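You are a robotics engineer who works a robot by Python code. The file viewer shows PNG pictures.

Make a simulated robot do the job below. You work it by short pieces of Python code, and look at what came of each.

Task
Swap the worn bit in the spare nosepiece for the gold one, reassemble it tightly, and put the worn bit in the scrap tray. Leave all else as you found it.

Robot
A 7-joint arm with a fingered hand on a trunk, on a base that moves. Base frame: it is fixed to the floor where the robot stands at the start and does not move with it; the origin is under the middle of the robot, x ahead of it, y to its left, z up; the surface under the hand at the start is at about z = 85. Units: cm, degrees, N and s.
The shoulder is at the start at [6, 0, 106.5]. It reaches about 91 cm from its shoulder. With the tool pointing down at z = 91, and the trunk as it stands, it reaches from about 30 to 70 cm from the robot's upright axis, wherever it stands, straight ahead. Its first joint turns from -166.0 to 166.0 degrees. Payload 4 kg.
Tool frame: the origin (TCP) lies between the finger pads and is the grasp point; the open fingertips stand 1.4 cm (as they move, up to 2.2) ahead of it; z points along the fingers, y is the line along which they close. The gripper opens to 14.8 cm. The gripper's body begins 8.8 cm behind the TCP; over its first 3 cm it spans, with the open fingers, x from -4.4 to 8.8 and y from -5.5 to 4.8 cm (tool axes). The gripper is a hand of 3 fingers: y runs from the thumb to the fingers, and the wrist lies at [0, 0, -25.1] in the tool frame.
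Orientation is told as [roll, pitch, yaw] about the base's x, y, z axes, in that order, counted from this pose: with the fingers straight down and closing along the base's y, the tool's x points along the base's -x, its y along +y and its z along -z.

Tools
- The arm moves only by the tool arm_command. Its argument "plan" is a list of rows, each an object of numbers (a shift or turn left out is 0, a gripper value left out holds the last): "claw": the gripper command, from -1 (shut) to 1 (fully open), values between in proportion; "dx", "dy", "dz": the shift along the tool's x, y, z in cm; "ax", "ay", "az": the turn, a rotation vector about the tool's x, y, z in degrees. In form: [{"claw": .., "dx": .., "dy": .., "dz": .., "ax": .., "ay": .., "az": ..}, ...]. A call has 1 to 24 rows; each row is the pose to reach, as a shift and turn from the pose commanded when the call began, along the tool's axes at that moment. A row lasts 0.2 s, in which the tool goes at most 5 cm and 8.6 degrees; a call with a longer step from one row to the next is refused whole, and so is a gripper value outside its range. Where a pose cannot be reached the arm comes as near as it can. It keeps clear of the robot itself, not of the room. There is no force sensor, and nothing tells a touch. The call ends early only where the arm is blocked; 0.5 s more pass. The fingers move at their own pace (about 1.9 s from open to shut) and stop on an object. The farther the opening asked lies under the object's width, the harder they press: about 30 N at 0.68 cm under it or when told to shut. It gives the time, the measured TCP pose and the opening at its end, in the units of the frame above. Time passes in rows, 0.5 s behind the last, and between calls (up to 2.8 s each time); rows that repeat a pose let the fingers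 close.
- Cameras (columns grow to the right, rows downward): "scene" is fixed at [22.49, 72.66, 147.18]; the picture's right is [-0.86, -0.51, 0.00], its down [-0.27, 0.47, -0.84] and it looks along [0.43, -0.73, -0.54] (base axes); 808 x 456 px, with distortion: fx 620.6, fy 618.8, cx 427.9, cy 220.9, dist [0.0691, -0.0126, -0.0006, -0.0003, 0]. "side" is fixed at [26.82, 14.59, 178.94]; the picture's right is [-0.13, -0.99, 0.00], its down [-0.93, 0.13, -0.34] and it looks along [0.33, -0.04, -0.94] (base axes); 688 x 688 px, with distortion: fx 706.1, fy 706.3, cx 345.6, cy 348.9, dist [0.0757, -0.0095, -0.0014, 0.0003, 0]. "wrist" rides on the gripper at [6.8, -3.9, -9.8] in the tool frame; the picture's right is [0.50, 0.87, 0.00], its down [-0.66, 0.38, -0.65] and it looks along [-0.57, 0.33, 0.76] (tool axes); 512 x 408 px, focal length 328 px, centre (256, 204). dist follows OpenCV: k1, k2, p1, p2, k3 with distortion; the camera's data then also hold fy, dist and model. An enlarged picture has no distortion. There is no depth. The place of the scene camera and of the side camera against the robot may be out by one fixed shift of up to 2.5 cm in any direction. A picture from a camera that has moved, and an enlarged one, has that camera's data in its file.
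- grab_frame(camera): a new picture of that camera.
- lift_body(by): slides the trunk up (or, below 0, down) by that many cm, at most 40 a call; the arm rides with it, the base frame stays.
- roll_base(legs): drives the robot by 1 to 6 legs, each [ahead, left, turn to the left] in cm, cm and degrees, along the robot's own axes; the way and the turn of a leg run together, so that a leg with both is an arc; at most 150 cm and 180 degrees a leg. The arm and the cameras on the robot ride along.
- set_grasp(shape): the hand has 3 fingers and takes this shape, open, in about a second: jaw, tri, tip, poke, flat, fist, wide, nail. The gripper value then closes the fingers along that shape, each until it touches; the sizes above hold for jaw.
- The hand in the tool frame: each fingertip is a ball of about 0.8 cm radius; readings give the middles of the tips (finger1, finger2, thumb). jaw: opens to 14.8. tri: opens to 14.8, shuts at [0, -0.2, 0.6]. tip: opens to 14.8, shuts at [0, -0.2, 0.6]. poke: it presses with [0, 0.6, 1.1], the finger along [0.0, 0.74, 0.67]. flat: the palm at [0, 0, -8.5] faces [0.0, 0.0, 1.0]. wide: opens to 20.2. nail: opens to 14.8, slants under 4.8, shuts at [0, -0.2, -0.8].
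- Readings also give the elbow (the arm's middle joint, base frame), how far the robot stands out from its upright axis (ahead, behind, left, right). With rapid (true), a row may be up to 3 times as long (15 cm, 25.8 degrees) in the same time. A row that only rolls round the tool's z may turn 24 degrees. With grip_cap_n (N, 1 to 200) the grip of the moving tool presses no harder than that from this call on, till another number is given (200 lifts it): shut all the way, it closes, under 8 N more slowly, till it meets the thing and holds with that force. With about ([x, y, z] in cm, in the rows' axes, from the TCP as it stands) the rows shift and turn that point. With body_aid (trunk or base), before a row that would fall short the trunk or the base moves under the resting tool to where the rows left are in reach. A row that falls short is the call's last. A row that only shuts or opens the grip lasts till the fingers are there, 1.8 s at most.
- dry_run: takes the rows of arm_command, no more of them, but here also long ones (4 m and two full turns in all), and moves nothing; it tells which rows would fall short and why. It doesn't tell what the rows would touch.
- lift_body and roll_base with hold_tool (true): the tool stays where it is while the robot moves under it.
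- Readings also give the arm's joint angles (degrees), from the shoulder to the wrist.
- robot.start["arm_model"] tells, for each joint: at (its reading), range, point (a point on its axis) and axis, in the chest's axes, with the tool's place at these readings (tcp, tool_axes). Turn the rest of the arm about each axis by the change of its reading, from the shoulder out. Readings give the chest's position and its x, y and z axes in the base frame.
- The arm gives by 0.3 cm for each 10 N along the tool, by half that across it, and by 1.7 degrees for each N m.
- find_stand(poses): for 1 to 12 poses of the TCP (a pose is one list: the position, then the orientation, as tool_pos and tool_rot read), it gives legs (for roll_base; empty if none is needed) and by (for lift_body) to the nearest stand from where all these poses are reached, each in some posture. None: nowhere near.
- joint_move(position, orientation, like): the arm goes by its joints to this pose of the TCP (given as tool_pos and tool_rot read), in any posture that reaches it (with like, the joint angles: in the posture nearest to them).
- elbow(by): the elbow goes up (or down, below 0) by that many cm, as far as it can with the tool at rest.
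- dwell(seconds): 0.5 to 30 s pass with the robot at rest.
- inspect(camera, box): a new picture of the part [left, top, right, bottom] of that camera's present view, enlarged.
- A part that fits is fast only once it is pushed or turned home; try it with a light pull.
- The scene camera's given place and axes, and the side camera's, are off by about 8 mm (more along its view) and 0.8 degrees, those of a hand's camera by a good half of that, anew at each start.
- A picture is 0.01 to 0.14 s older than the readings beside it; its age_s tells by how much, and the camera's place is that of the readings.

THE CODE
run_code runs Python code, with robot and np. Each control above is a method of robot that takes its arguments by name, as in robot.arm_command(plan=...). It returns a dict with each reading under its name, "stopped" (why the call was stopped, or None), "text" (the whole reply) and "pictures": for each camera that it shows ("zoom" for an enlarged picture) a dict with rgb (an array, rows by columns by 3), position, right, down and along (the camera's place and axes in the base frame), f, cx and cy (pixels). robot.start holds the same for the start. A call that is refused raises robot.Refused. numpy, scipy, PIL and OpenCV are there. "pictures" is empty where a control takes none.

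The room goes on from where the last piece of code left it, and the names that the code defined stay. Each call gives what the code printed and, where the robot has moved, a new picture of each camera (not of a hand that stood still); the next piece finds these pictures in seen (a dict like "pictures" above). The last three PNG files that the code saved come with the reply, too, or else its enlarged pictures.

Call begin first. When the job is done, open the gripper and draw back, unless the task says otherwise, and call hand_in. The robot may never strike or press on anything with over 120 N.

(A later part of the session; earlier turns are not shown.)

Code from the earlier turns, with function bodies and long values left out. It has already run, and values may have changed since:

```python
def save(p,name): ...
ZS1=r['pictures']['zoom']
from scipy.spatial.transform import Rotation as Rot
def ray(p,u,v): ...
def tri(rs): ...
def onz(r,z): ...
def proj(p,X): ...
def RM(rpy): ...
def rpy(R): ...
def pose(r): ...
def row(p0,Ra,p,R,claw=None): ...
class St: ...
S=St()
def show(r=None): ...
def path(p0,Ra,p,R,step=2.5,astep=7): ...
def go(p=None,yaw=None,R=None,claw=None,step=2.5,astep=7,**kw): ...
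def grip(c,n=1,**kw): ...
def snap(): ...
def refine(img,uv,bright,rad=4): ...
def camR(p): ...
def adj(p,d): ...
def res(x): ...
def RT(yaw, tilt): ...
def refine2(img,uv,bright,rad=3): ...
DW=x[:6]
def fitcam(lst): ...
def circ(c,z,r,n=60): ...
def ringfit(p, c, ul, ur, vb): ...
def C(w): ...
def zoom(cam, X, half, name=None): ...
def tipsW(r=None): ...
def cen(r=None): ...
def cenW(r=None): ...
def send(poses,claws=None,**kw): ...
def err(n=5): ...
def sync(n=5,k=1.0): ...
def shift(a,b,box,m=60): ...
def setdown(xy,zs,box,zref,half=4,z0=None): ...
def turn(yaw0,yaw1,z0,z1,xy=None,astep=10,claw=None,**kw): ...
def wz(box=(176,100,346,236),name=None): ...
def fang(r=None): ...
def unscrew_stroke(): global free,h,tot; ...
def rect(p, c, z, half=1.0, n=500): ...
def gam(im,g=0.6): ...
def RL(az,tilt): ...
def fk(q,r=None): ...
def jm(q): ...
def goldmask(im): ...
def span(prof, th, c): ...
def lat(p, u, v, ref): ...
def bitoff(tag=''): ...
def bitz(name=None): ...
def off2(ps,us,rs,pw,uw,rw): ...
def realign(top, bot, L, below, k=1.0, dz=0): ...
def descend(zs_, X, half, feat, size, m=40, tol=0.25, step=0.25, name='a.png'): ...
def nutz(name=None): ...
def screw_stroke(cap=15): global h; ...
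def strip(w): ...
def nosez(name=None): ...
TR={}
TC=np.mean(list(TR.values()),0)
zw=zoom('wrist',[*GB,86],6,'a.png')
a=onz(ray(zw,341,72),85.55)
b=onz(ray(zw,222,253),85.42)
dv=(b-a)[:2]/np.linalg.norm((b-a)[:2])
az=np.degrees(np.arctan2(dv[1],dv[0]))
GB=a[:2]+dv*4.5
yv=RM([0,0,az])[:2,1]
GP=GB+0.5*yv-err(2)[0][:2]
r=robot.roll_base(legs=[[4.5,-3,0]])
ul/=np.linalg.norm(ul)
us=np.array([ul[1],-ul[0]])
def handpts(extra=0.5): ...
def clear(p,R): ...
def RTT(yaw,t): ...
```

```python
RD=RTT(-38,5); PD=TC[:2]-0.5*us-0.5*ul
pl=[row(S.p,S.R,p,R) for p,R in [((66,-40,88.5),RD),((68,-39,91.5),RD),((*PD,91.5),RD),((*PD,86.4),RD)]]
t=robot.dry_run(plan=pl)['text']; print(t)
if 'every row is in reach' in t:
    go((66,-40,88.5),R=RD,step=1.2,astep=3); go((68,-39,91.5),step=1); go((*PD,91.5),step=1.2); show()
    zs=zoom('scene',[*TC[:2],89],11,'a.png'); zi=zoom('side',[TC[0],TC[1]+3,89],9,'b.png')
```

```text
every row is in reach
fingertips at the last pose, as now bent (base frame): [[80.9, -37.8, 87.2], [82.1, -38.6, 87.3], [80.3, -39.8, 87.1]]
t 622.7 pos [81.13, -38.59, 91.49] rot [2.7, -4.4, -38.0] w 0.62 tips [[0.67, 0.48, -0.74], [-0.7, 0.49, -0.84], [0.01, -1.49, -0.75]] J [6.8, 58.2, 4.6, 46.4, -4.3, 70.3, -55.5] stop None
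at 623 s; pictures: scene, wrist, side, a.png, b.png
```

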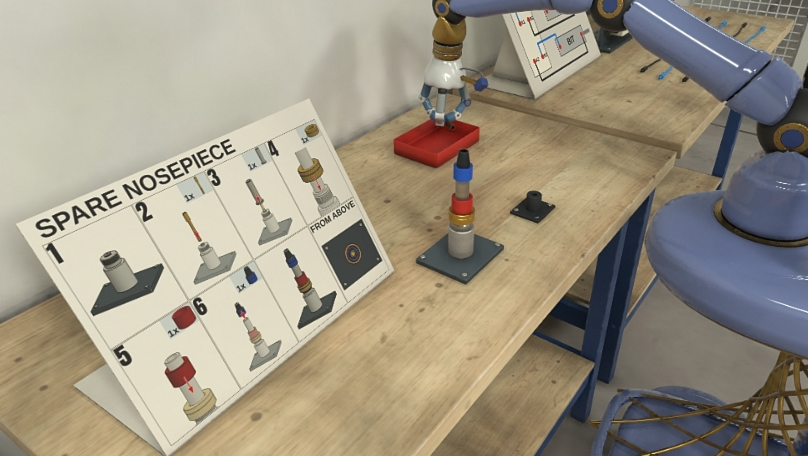

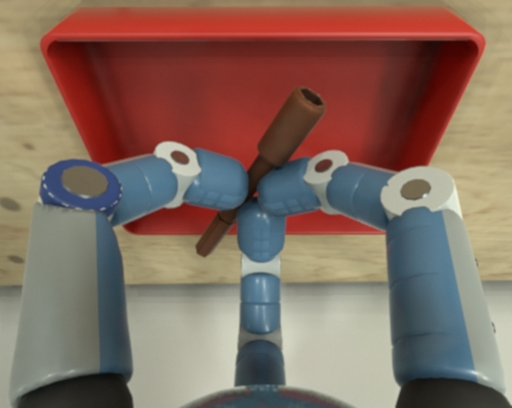

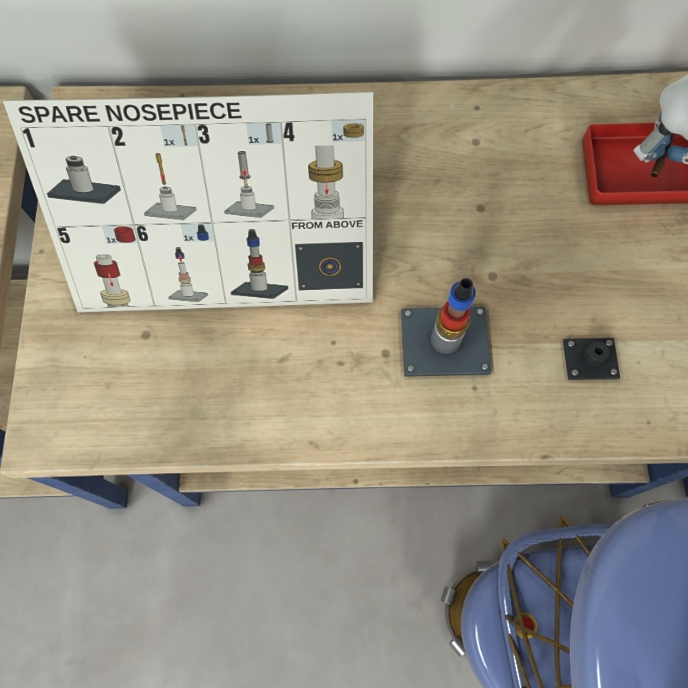

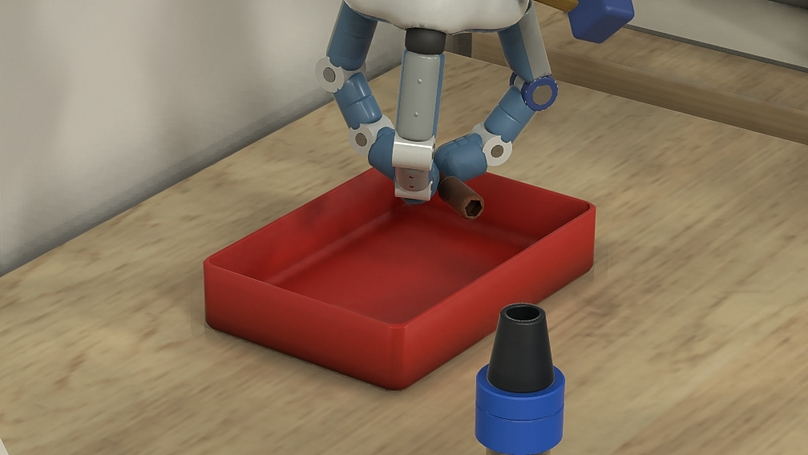

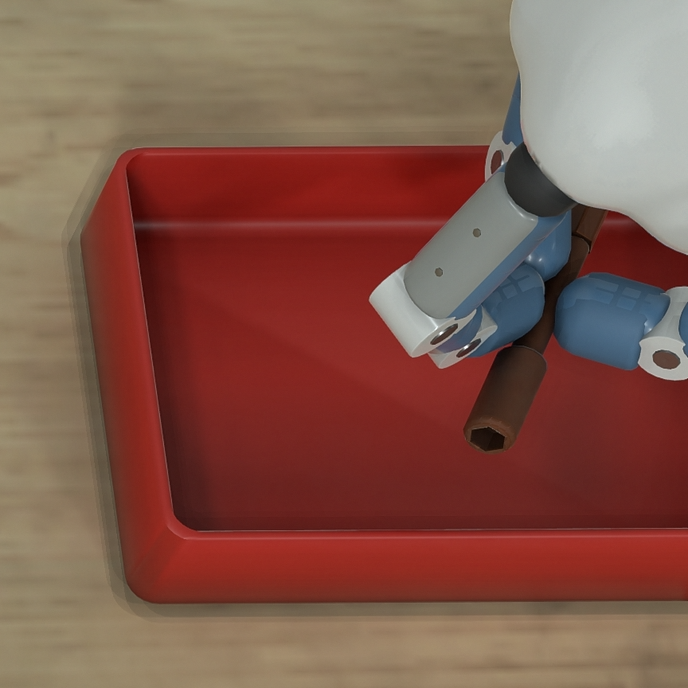

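```python
w=adj(seen['wrist'],DW)
for n,uv in (('near',(256,39)),('far',(180,234)),('far',(340,234)),('right',(62,120)),('left',(455,120))):
    X=onz(ray(w,*uv),88.7); print(n,X,(X[:2]-TC[:2])@us,(X[:2]-TC[:2])@ul)
TRAY0=zs
go((*PD,88),step=0.7); show(); 
go((*PD,86.6),step=0.4); show()
z1=zoom('scene',[*TC[:2],89],11,'a.png'); print(shift(TRAY0,z1,(200,250,420,395),m=15)); zoom('side',[TC[0],TC[1]+3,89],9,'b.png')
```

```text
near [ 76.28 -38.05  88.7 ] -5.514377509773525 -0.6137761781949946
far [ 86.97 -44.15  88.7 ] 5.904755780399201 -5.196387464440481
far [ 88.24 -34.41  88.7 ] 5.839491251195323 4.628513193579687
right [ 78.52 -46.88  88.7 ] -2.0945752792535766 -9.049471829023862
left [ 80.73 -29.88  88.7 ] -2.214192590738505 8.09527763778869
t 624.2 pos [81.38, -38.58, 87.97] rot [2.7, -4.4, -38.0] w 0.62 tips [[0.67, 0.48, -0.74], [-0.7, 0.49, -0.84], [0.01, -1.49, -0.75]] J [6.9, 60.3, 4.6, 48.6, -4.4, 66.0, -55.4] stop None
t 625.3 pos [81.29, -38.5, 86.58] rot [2.7, -4.4, -38.0] w 0.62 tips [[0.67, 0.48, -0.74], [-0.7, 0.49, -0.84], [0.01, -1.49, -0.75]] J [6.8, 61.3, 4.6, 49.1, -4.5, 64.4, -55.3] stop None
[-0.46  0.74  0.84]
at 625 s; pictures: scene, wrist, side, a.png, b.png
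```

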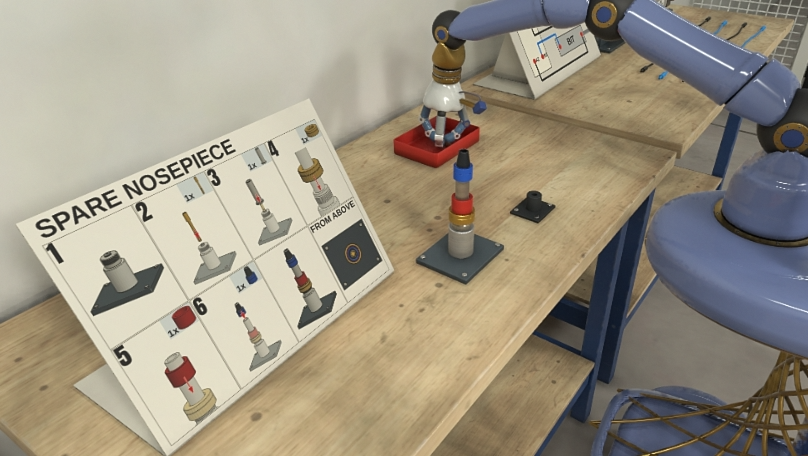

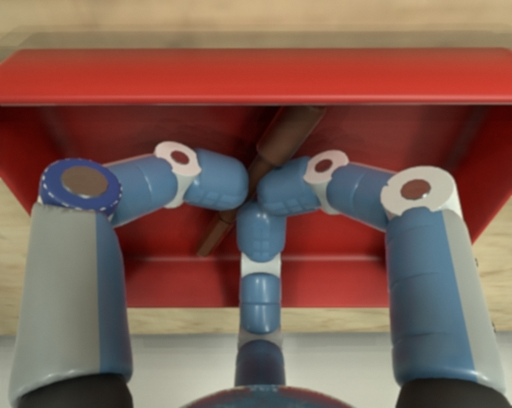

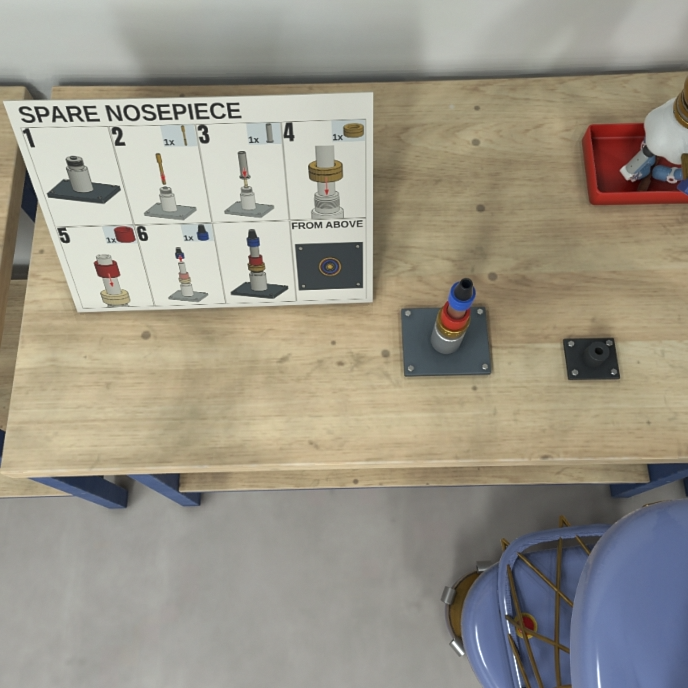

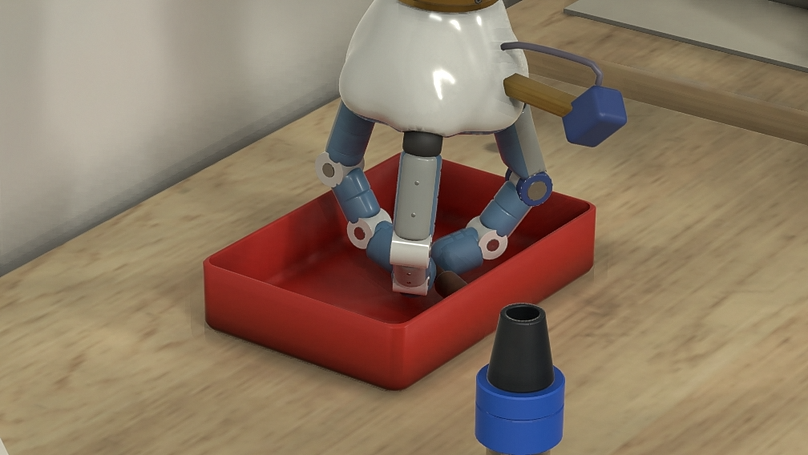

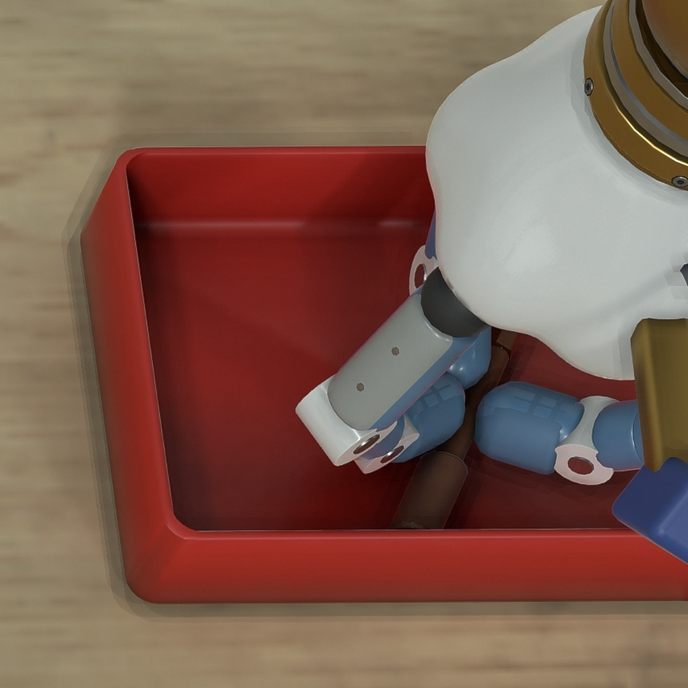

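```python
go((*PD,85.85),step=0.3); show()
send([(S.p,S.R)]*4,[C(w) for w in (1.0,1.4,1.8,1.9)]); show()
go((*PD,93),step=0.8); go((70,-38,102),yaw=-38,step=2); show()
z1=zoom('scene',[*TC[:2],89],11,'a.png'); print(shift(TRAY0,z1,(200,300,420,395),m=15)); zoom('side',[TC[0],TC[1]+3,89],9,'b.png'); zoom('wrist',[*TC[:2],86],9,'c.png')
```

```text
t 626.2 pos [81.19, -38.58, 85.82] rot [2.7, -4.4, -38.0] w 0.62 tips [[0.67, 0.48, -0.74], [-0.7, 0.49, -0.84], [0.01, -1.49, -0.75]] J [6.9, 61.6, 4.6, 50.0, -4.5, 63.2, -55.3] stop None
t 627.6 pos [81.21, -38.56, 85.81] rot [2.7, -4.4, -38.0] w 1.84 tips [[1.49, 0.91, -0.79], [-1.53, 0.79, -0.75], [0.08, -1.7, -0.81]] J [6.9, 61.6, 4.6, 50.0, -4.5, 63.3, -55.3] stop None
t 631.9 pos [69.92, -37.79, 101.92] rot [0.0, -0.2, -37.9] w 1.87 tips [[1.49, 0.91, -0.79], [-1.53, 0.79, -0.75], [0.01, -1.83, -0.87]] J [8.9, 33.6, 5.6, 72.6, -3.3, 73.9, -55.5] stop None
[-0.03  0.01  1.  ]
at 632 s; pictures: scene, wrist, side, a.png, b.png, c.png
```

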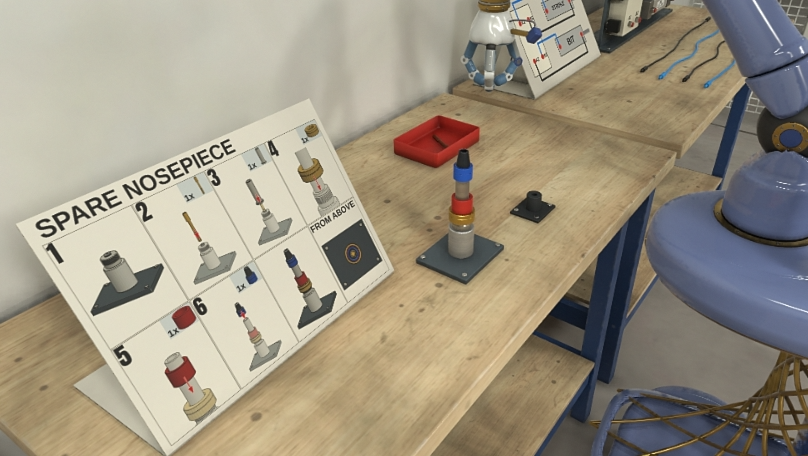

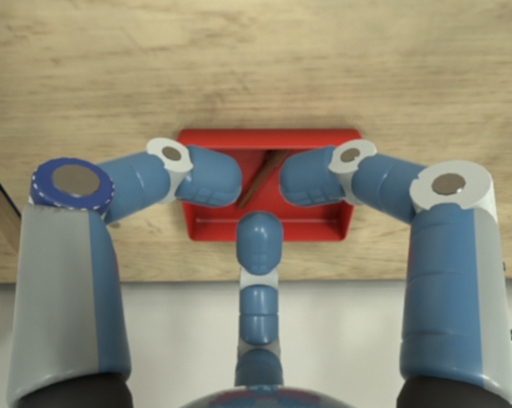

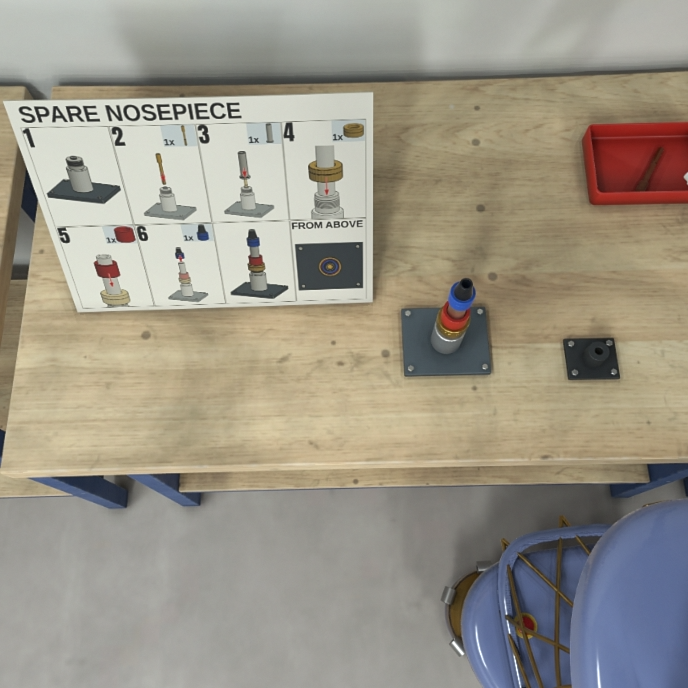

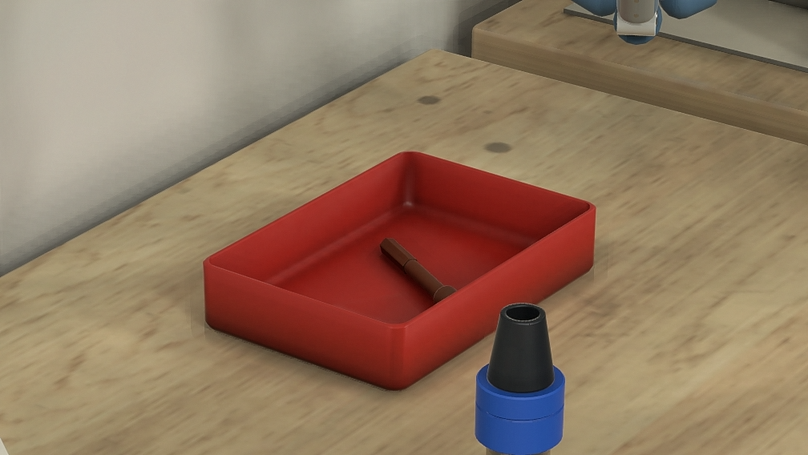

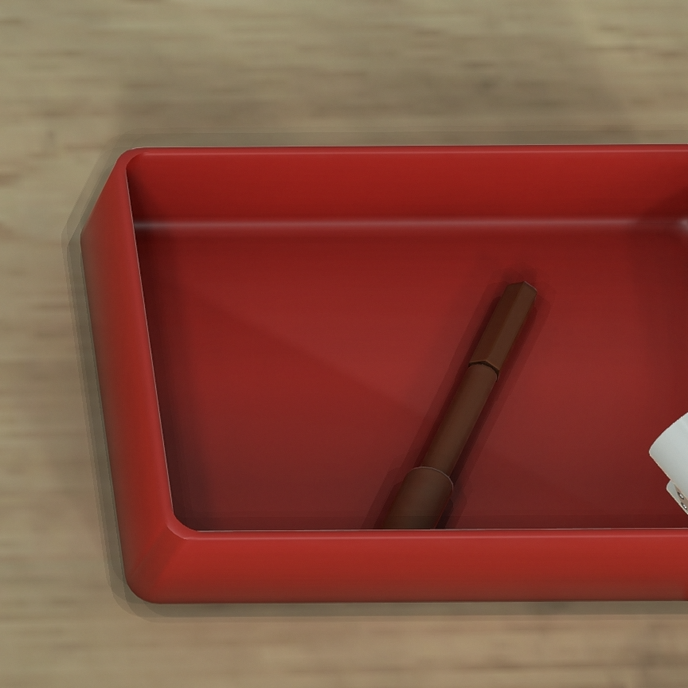

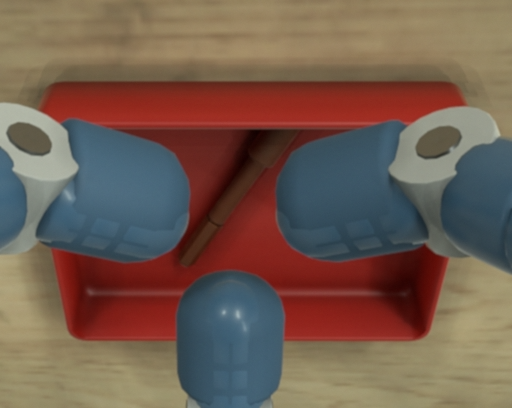

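```python
go((52,-40,114),yaw=-20); r=robot.set_grasp(shape='jaw'); S.r=r; grip(1,2)
r=robot.roll_base(legs=[[-10,0,0]]); S.r=r; S.p,S.R=pose(r); show()
robot.dwell(seconds=3)
z=robot.inspect(camera='scene',box=[400,143,530,219])['pictures']['zoom']
for n,b in (('tip',(362,28,432,66)),('collar',(330,140,456,238)),('ring',(320,295,456,352)),('nut',(305,400,466,445))): print(n,shift(ZS1,z,b,m=8))
nutz()
save(robot.inspect(camera='scene',box=[385,105,600,290])['pictures']['zoom'],'a.png')
save(robot.inspect(camera='side',box=[390,265,510,385])['pictures']['zoom'],'b.png')
```

```text
t 636.9 pos [41.92, -39.89, 113.75] rot [-0.2, 0.0, -20.0] w 14.81 tips [[7.04, 4.12, 0.62], [-7.08, 4.01, 0.61], [-0.02, -8.23, 0.56]] J [17.3, 0.0, 6.2, 98.5, -0.2, 81.4, -81.1] stop None
tip [-0.16  1.73  0.95]
collar [-0.71  1.66  0.99]
ring [-0.42  0.05  0.99]
nut [0.01 0.38 0.97]
nut rise -0.015 [1.07 0.84 0.94] [ 41.92 -39.89 113.75] [41.92, -39.89, 113.75] [-0.2, 0.0, -20.0]
at 640 s; pictures: scene, wrist, side, a.png, b.png
```

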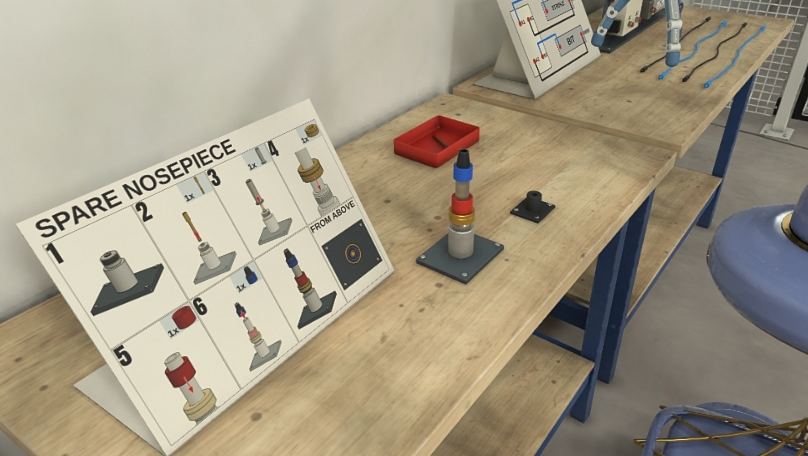

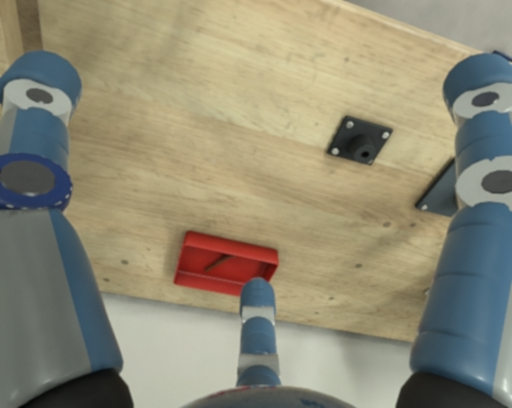

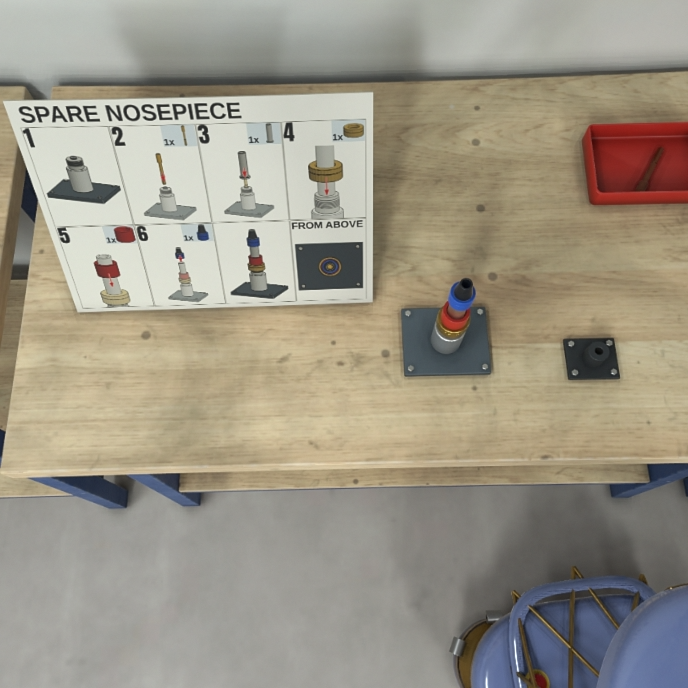

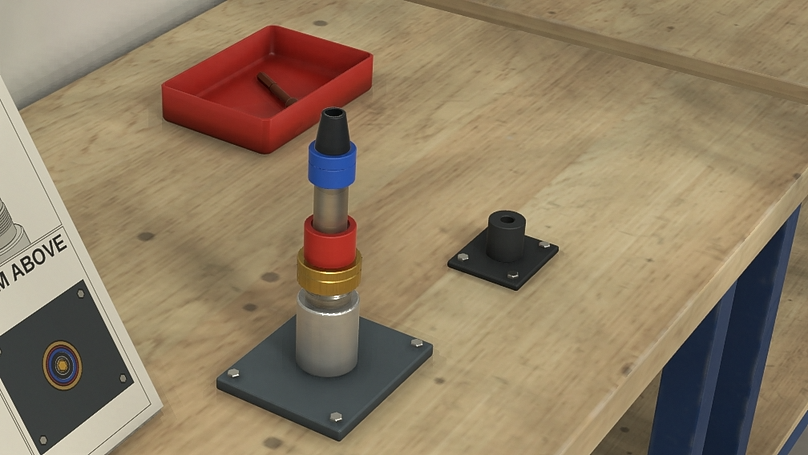

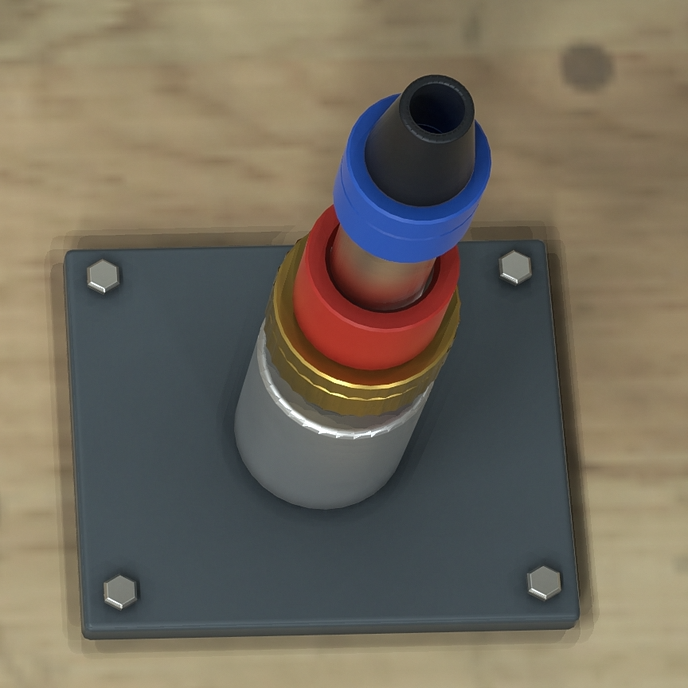

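Request:
hand_in()

```text
Handed in.
```

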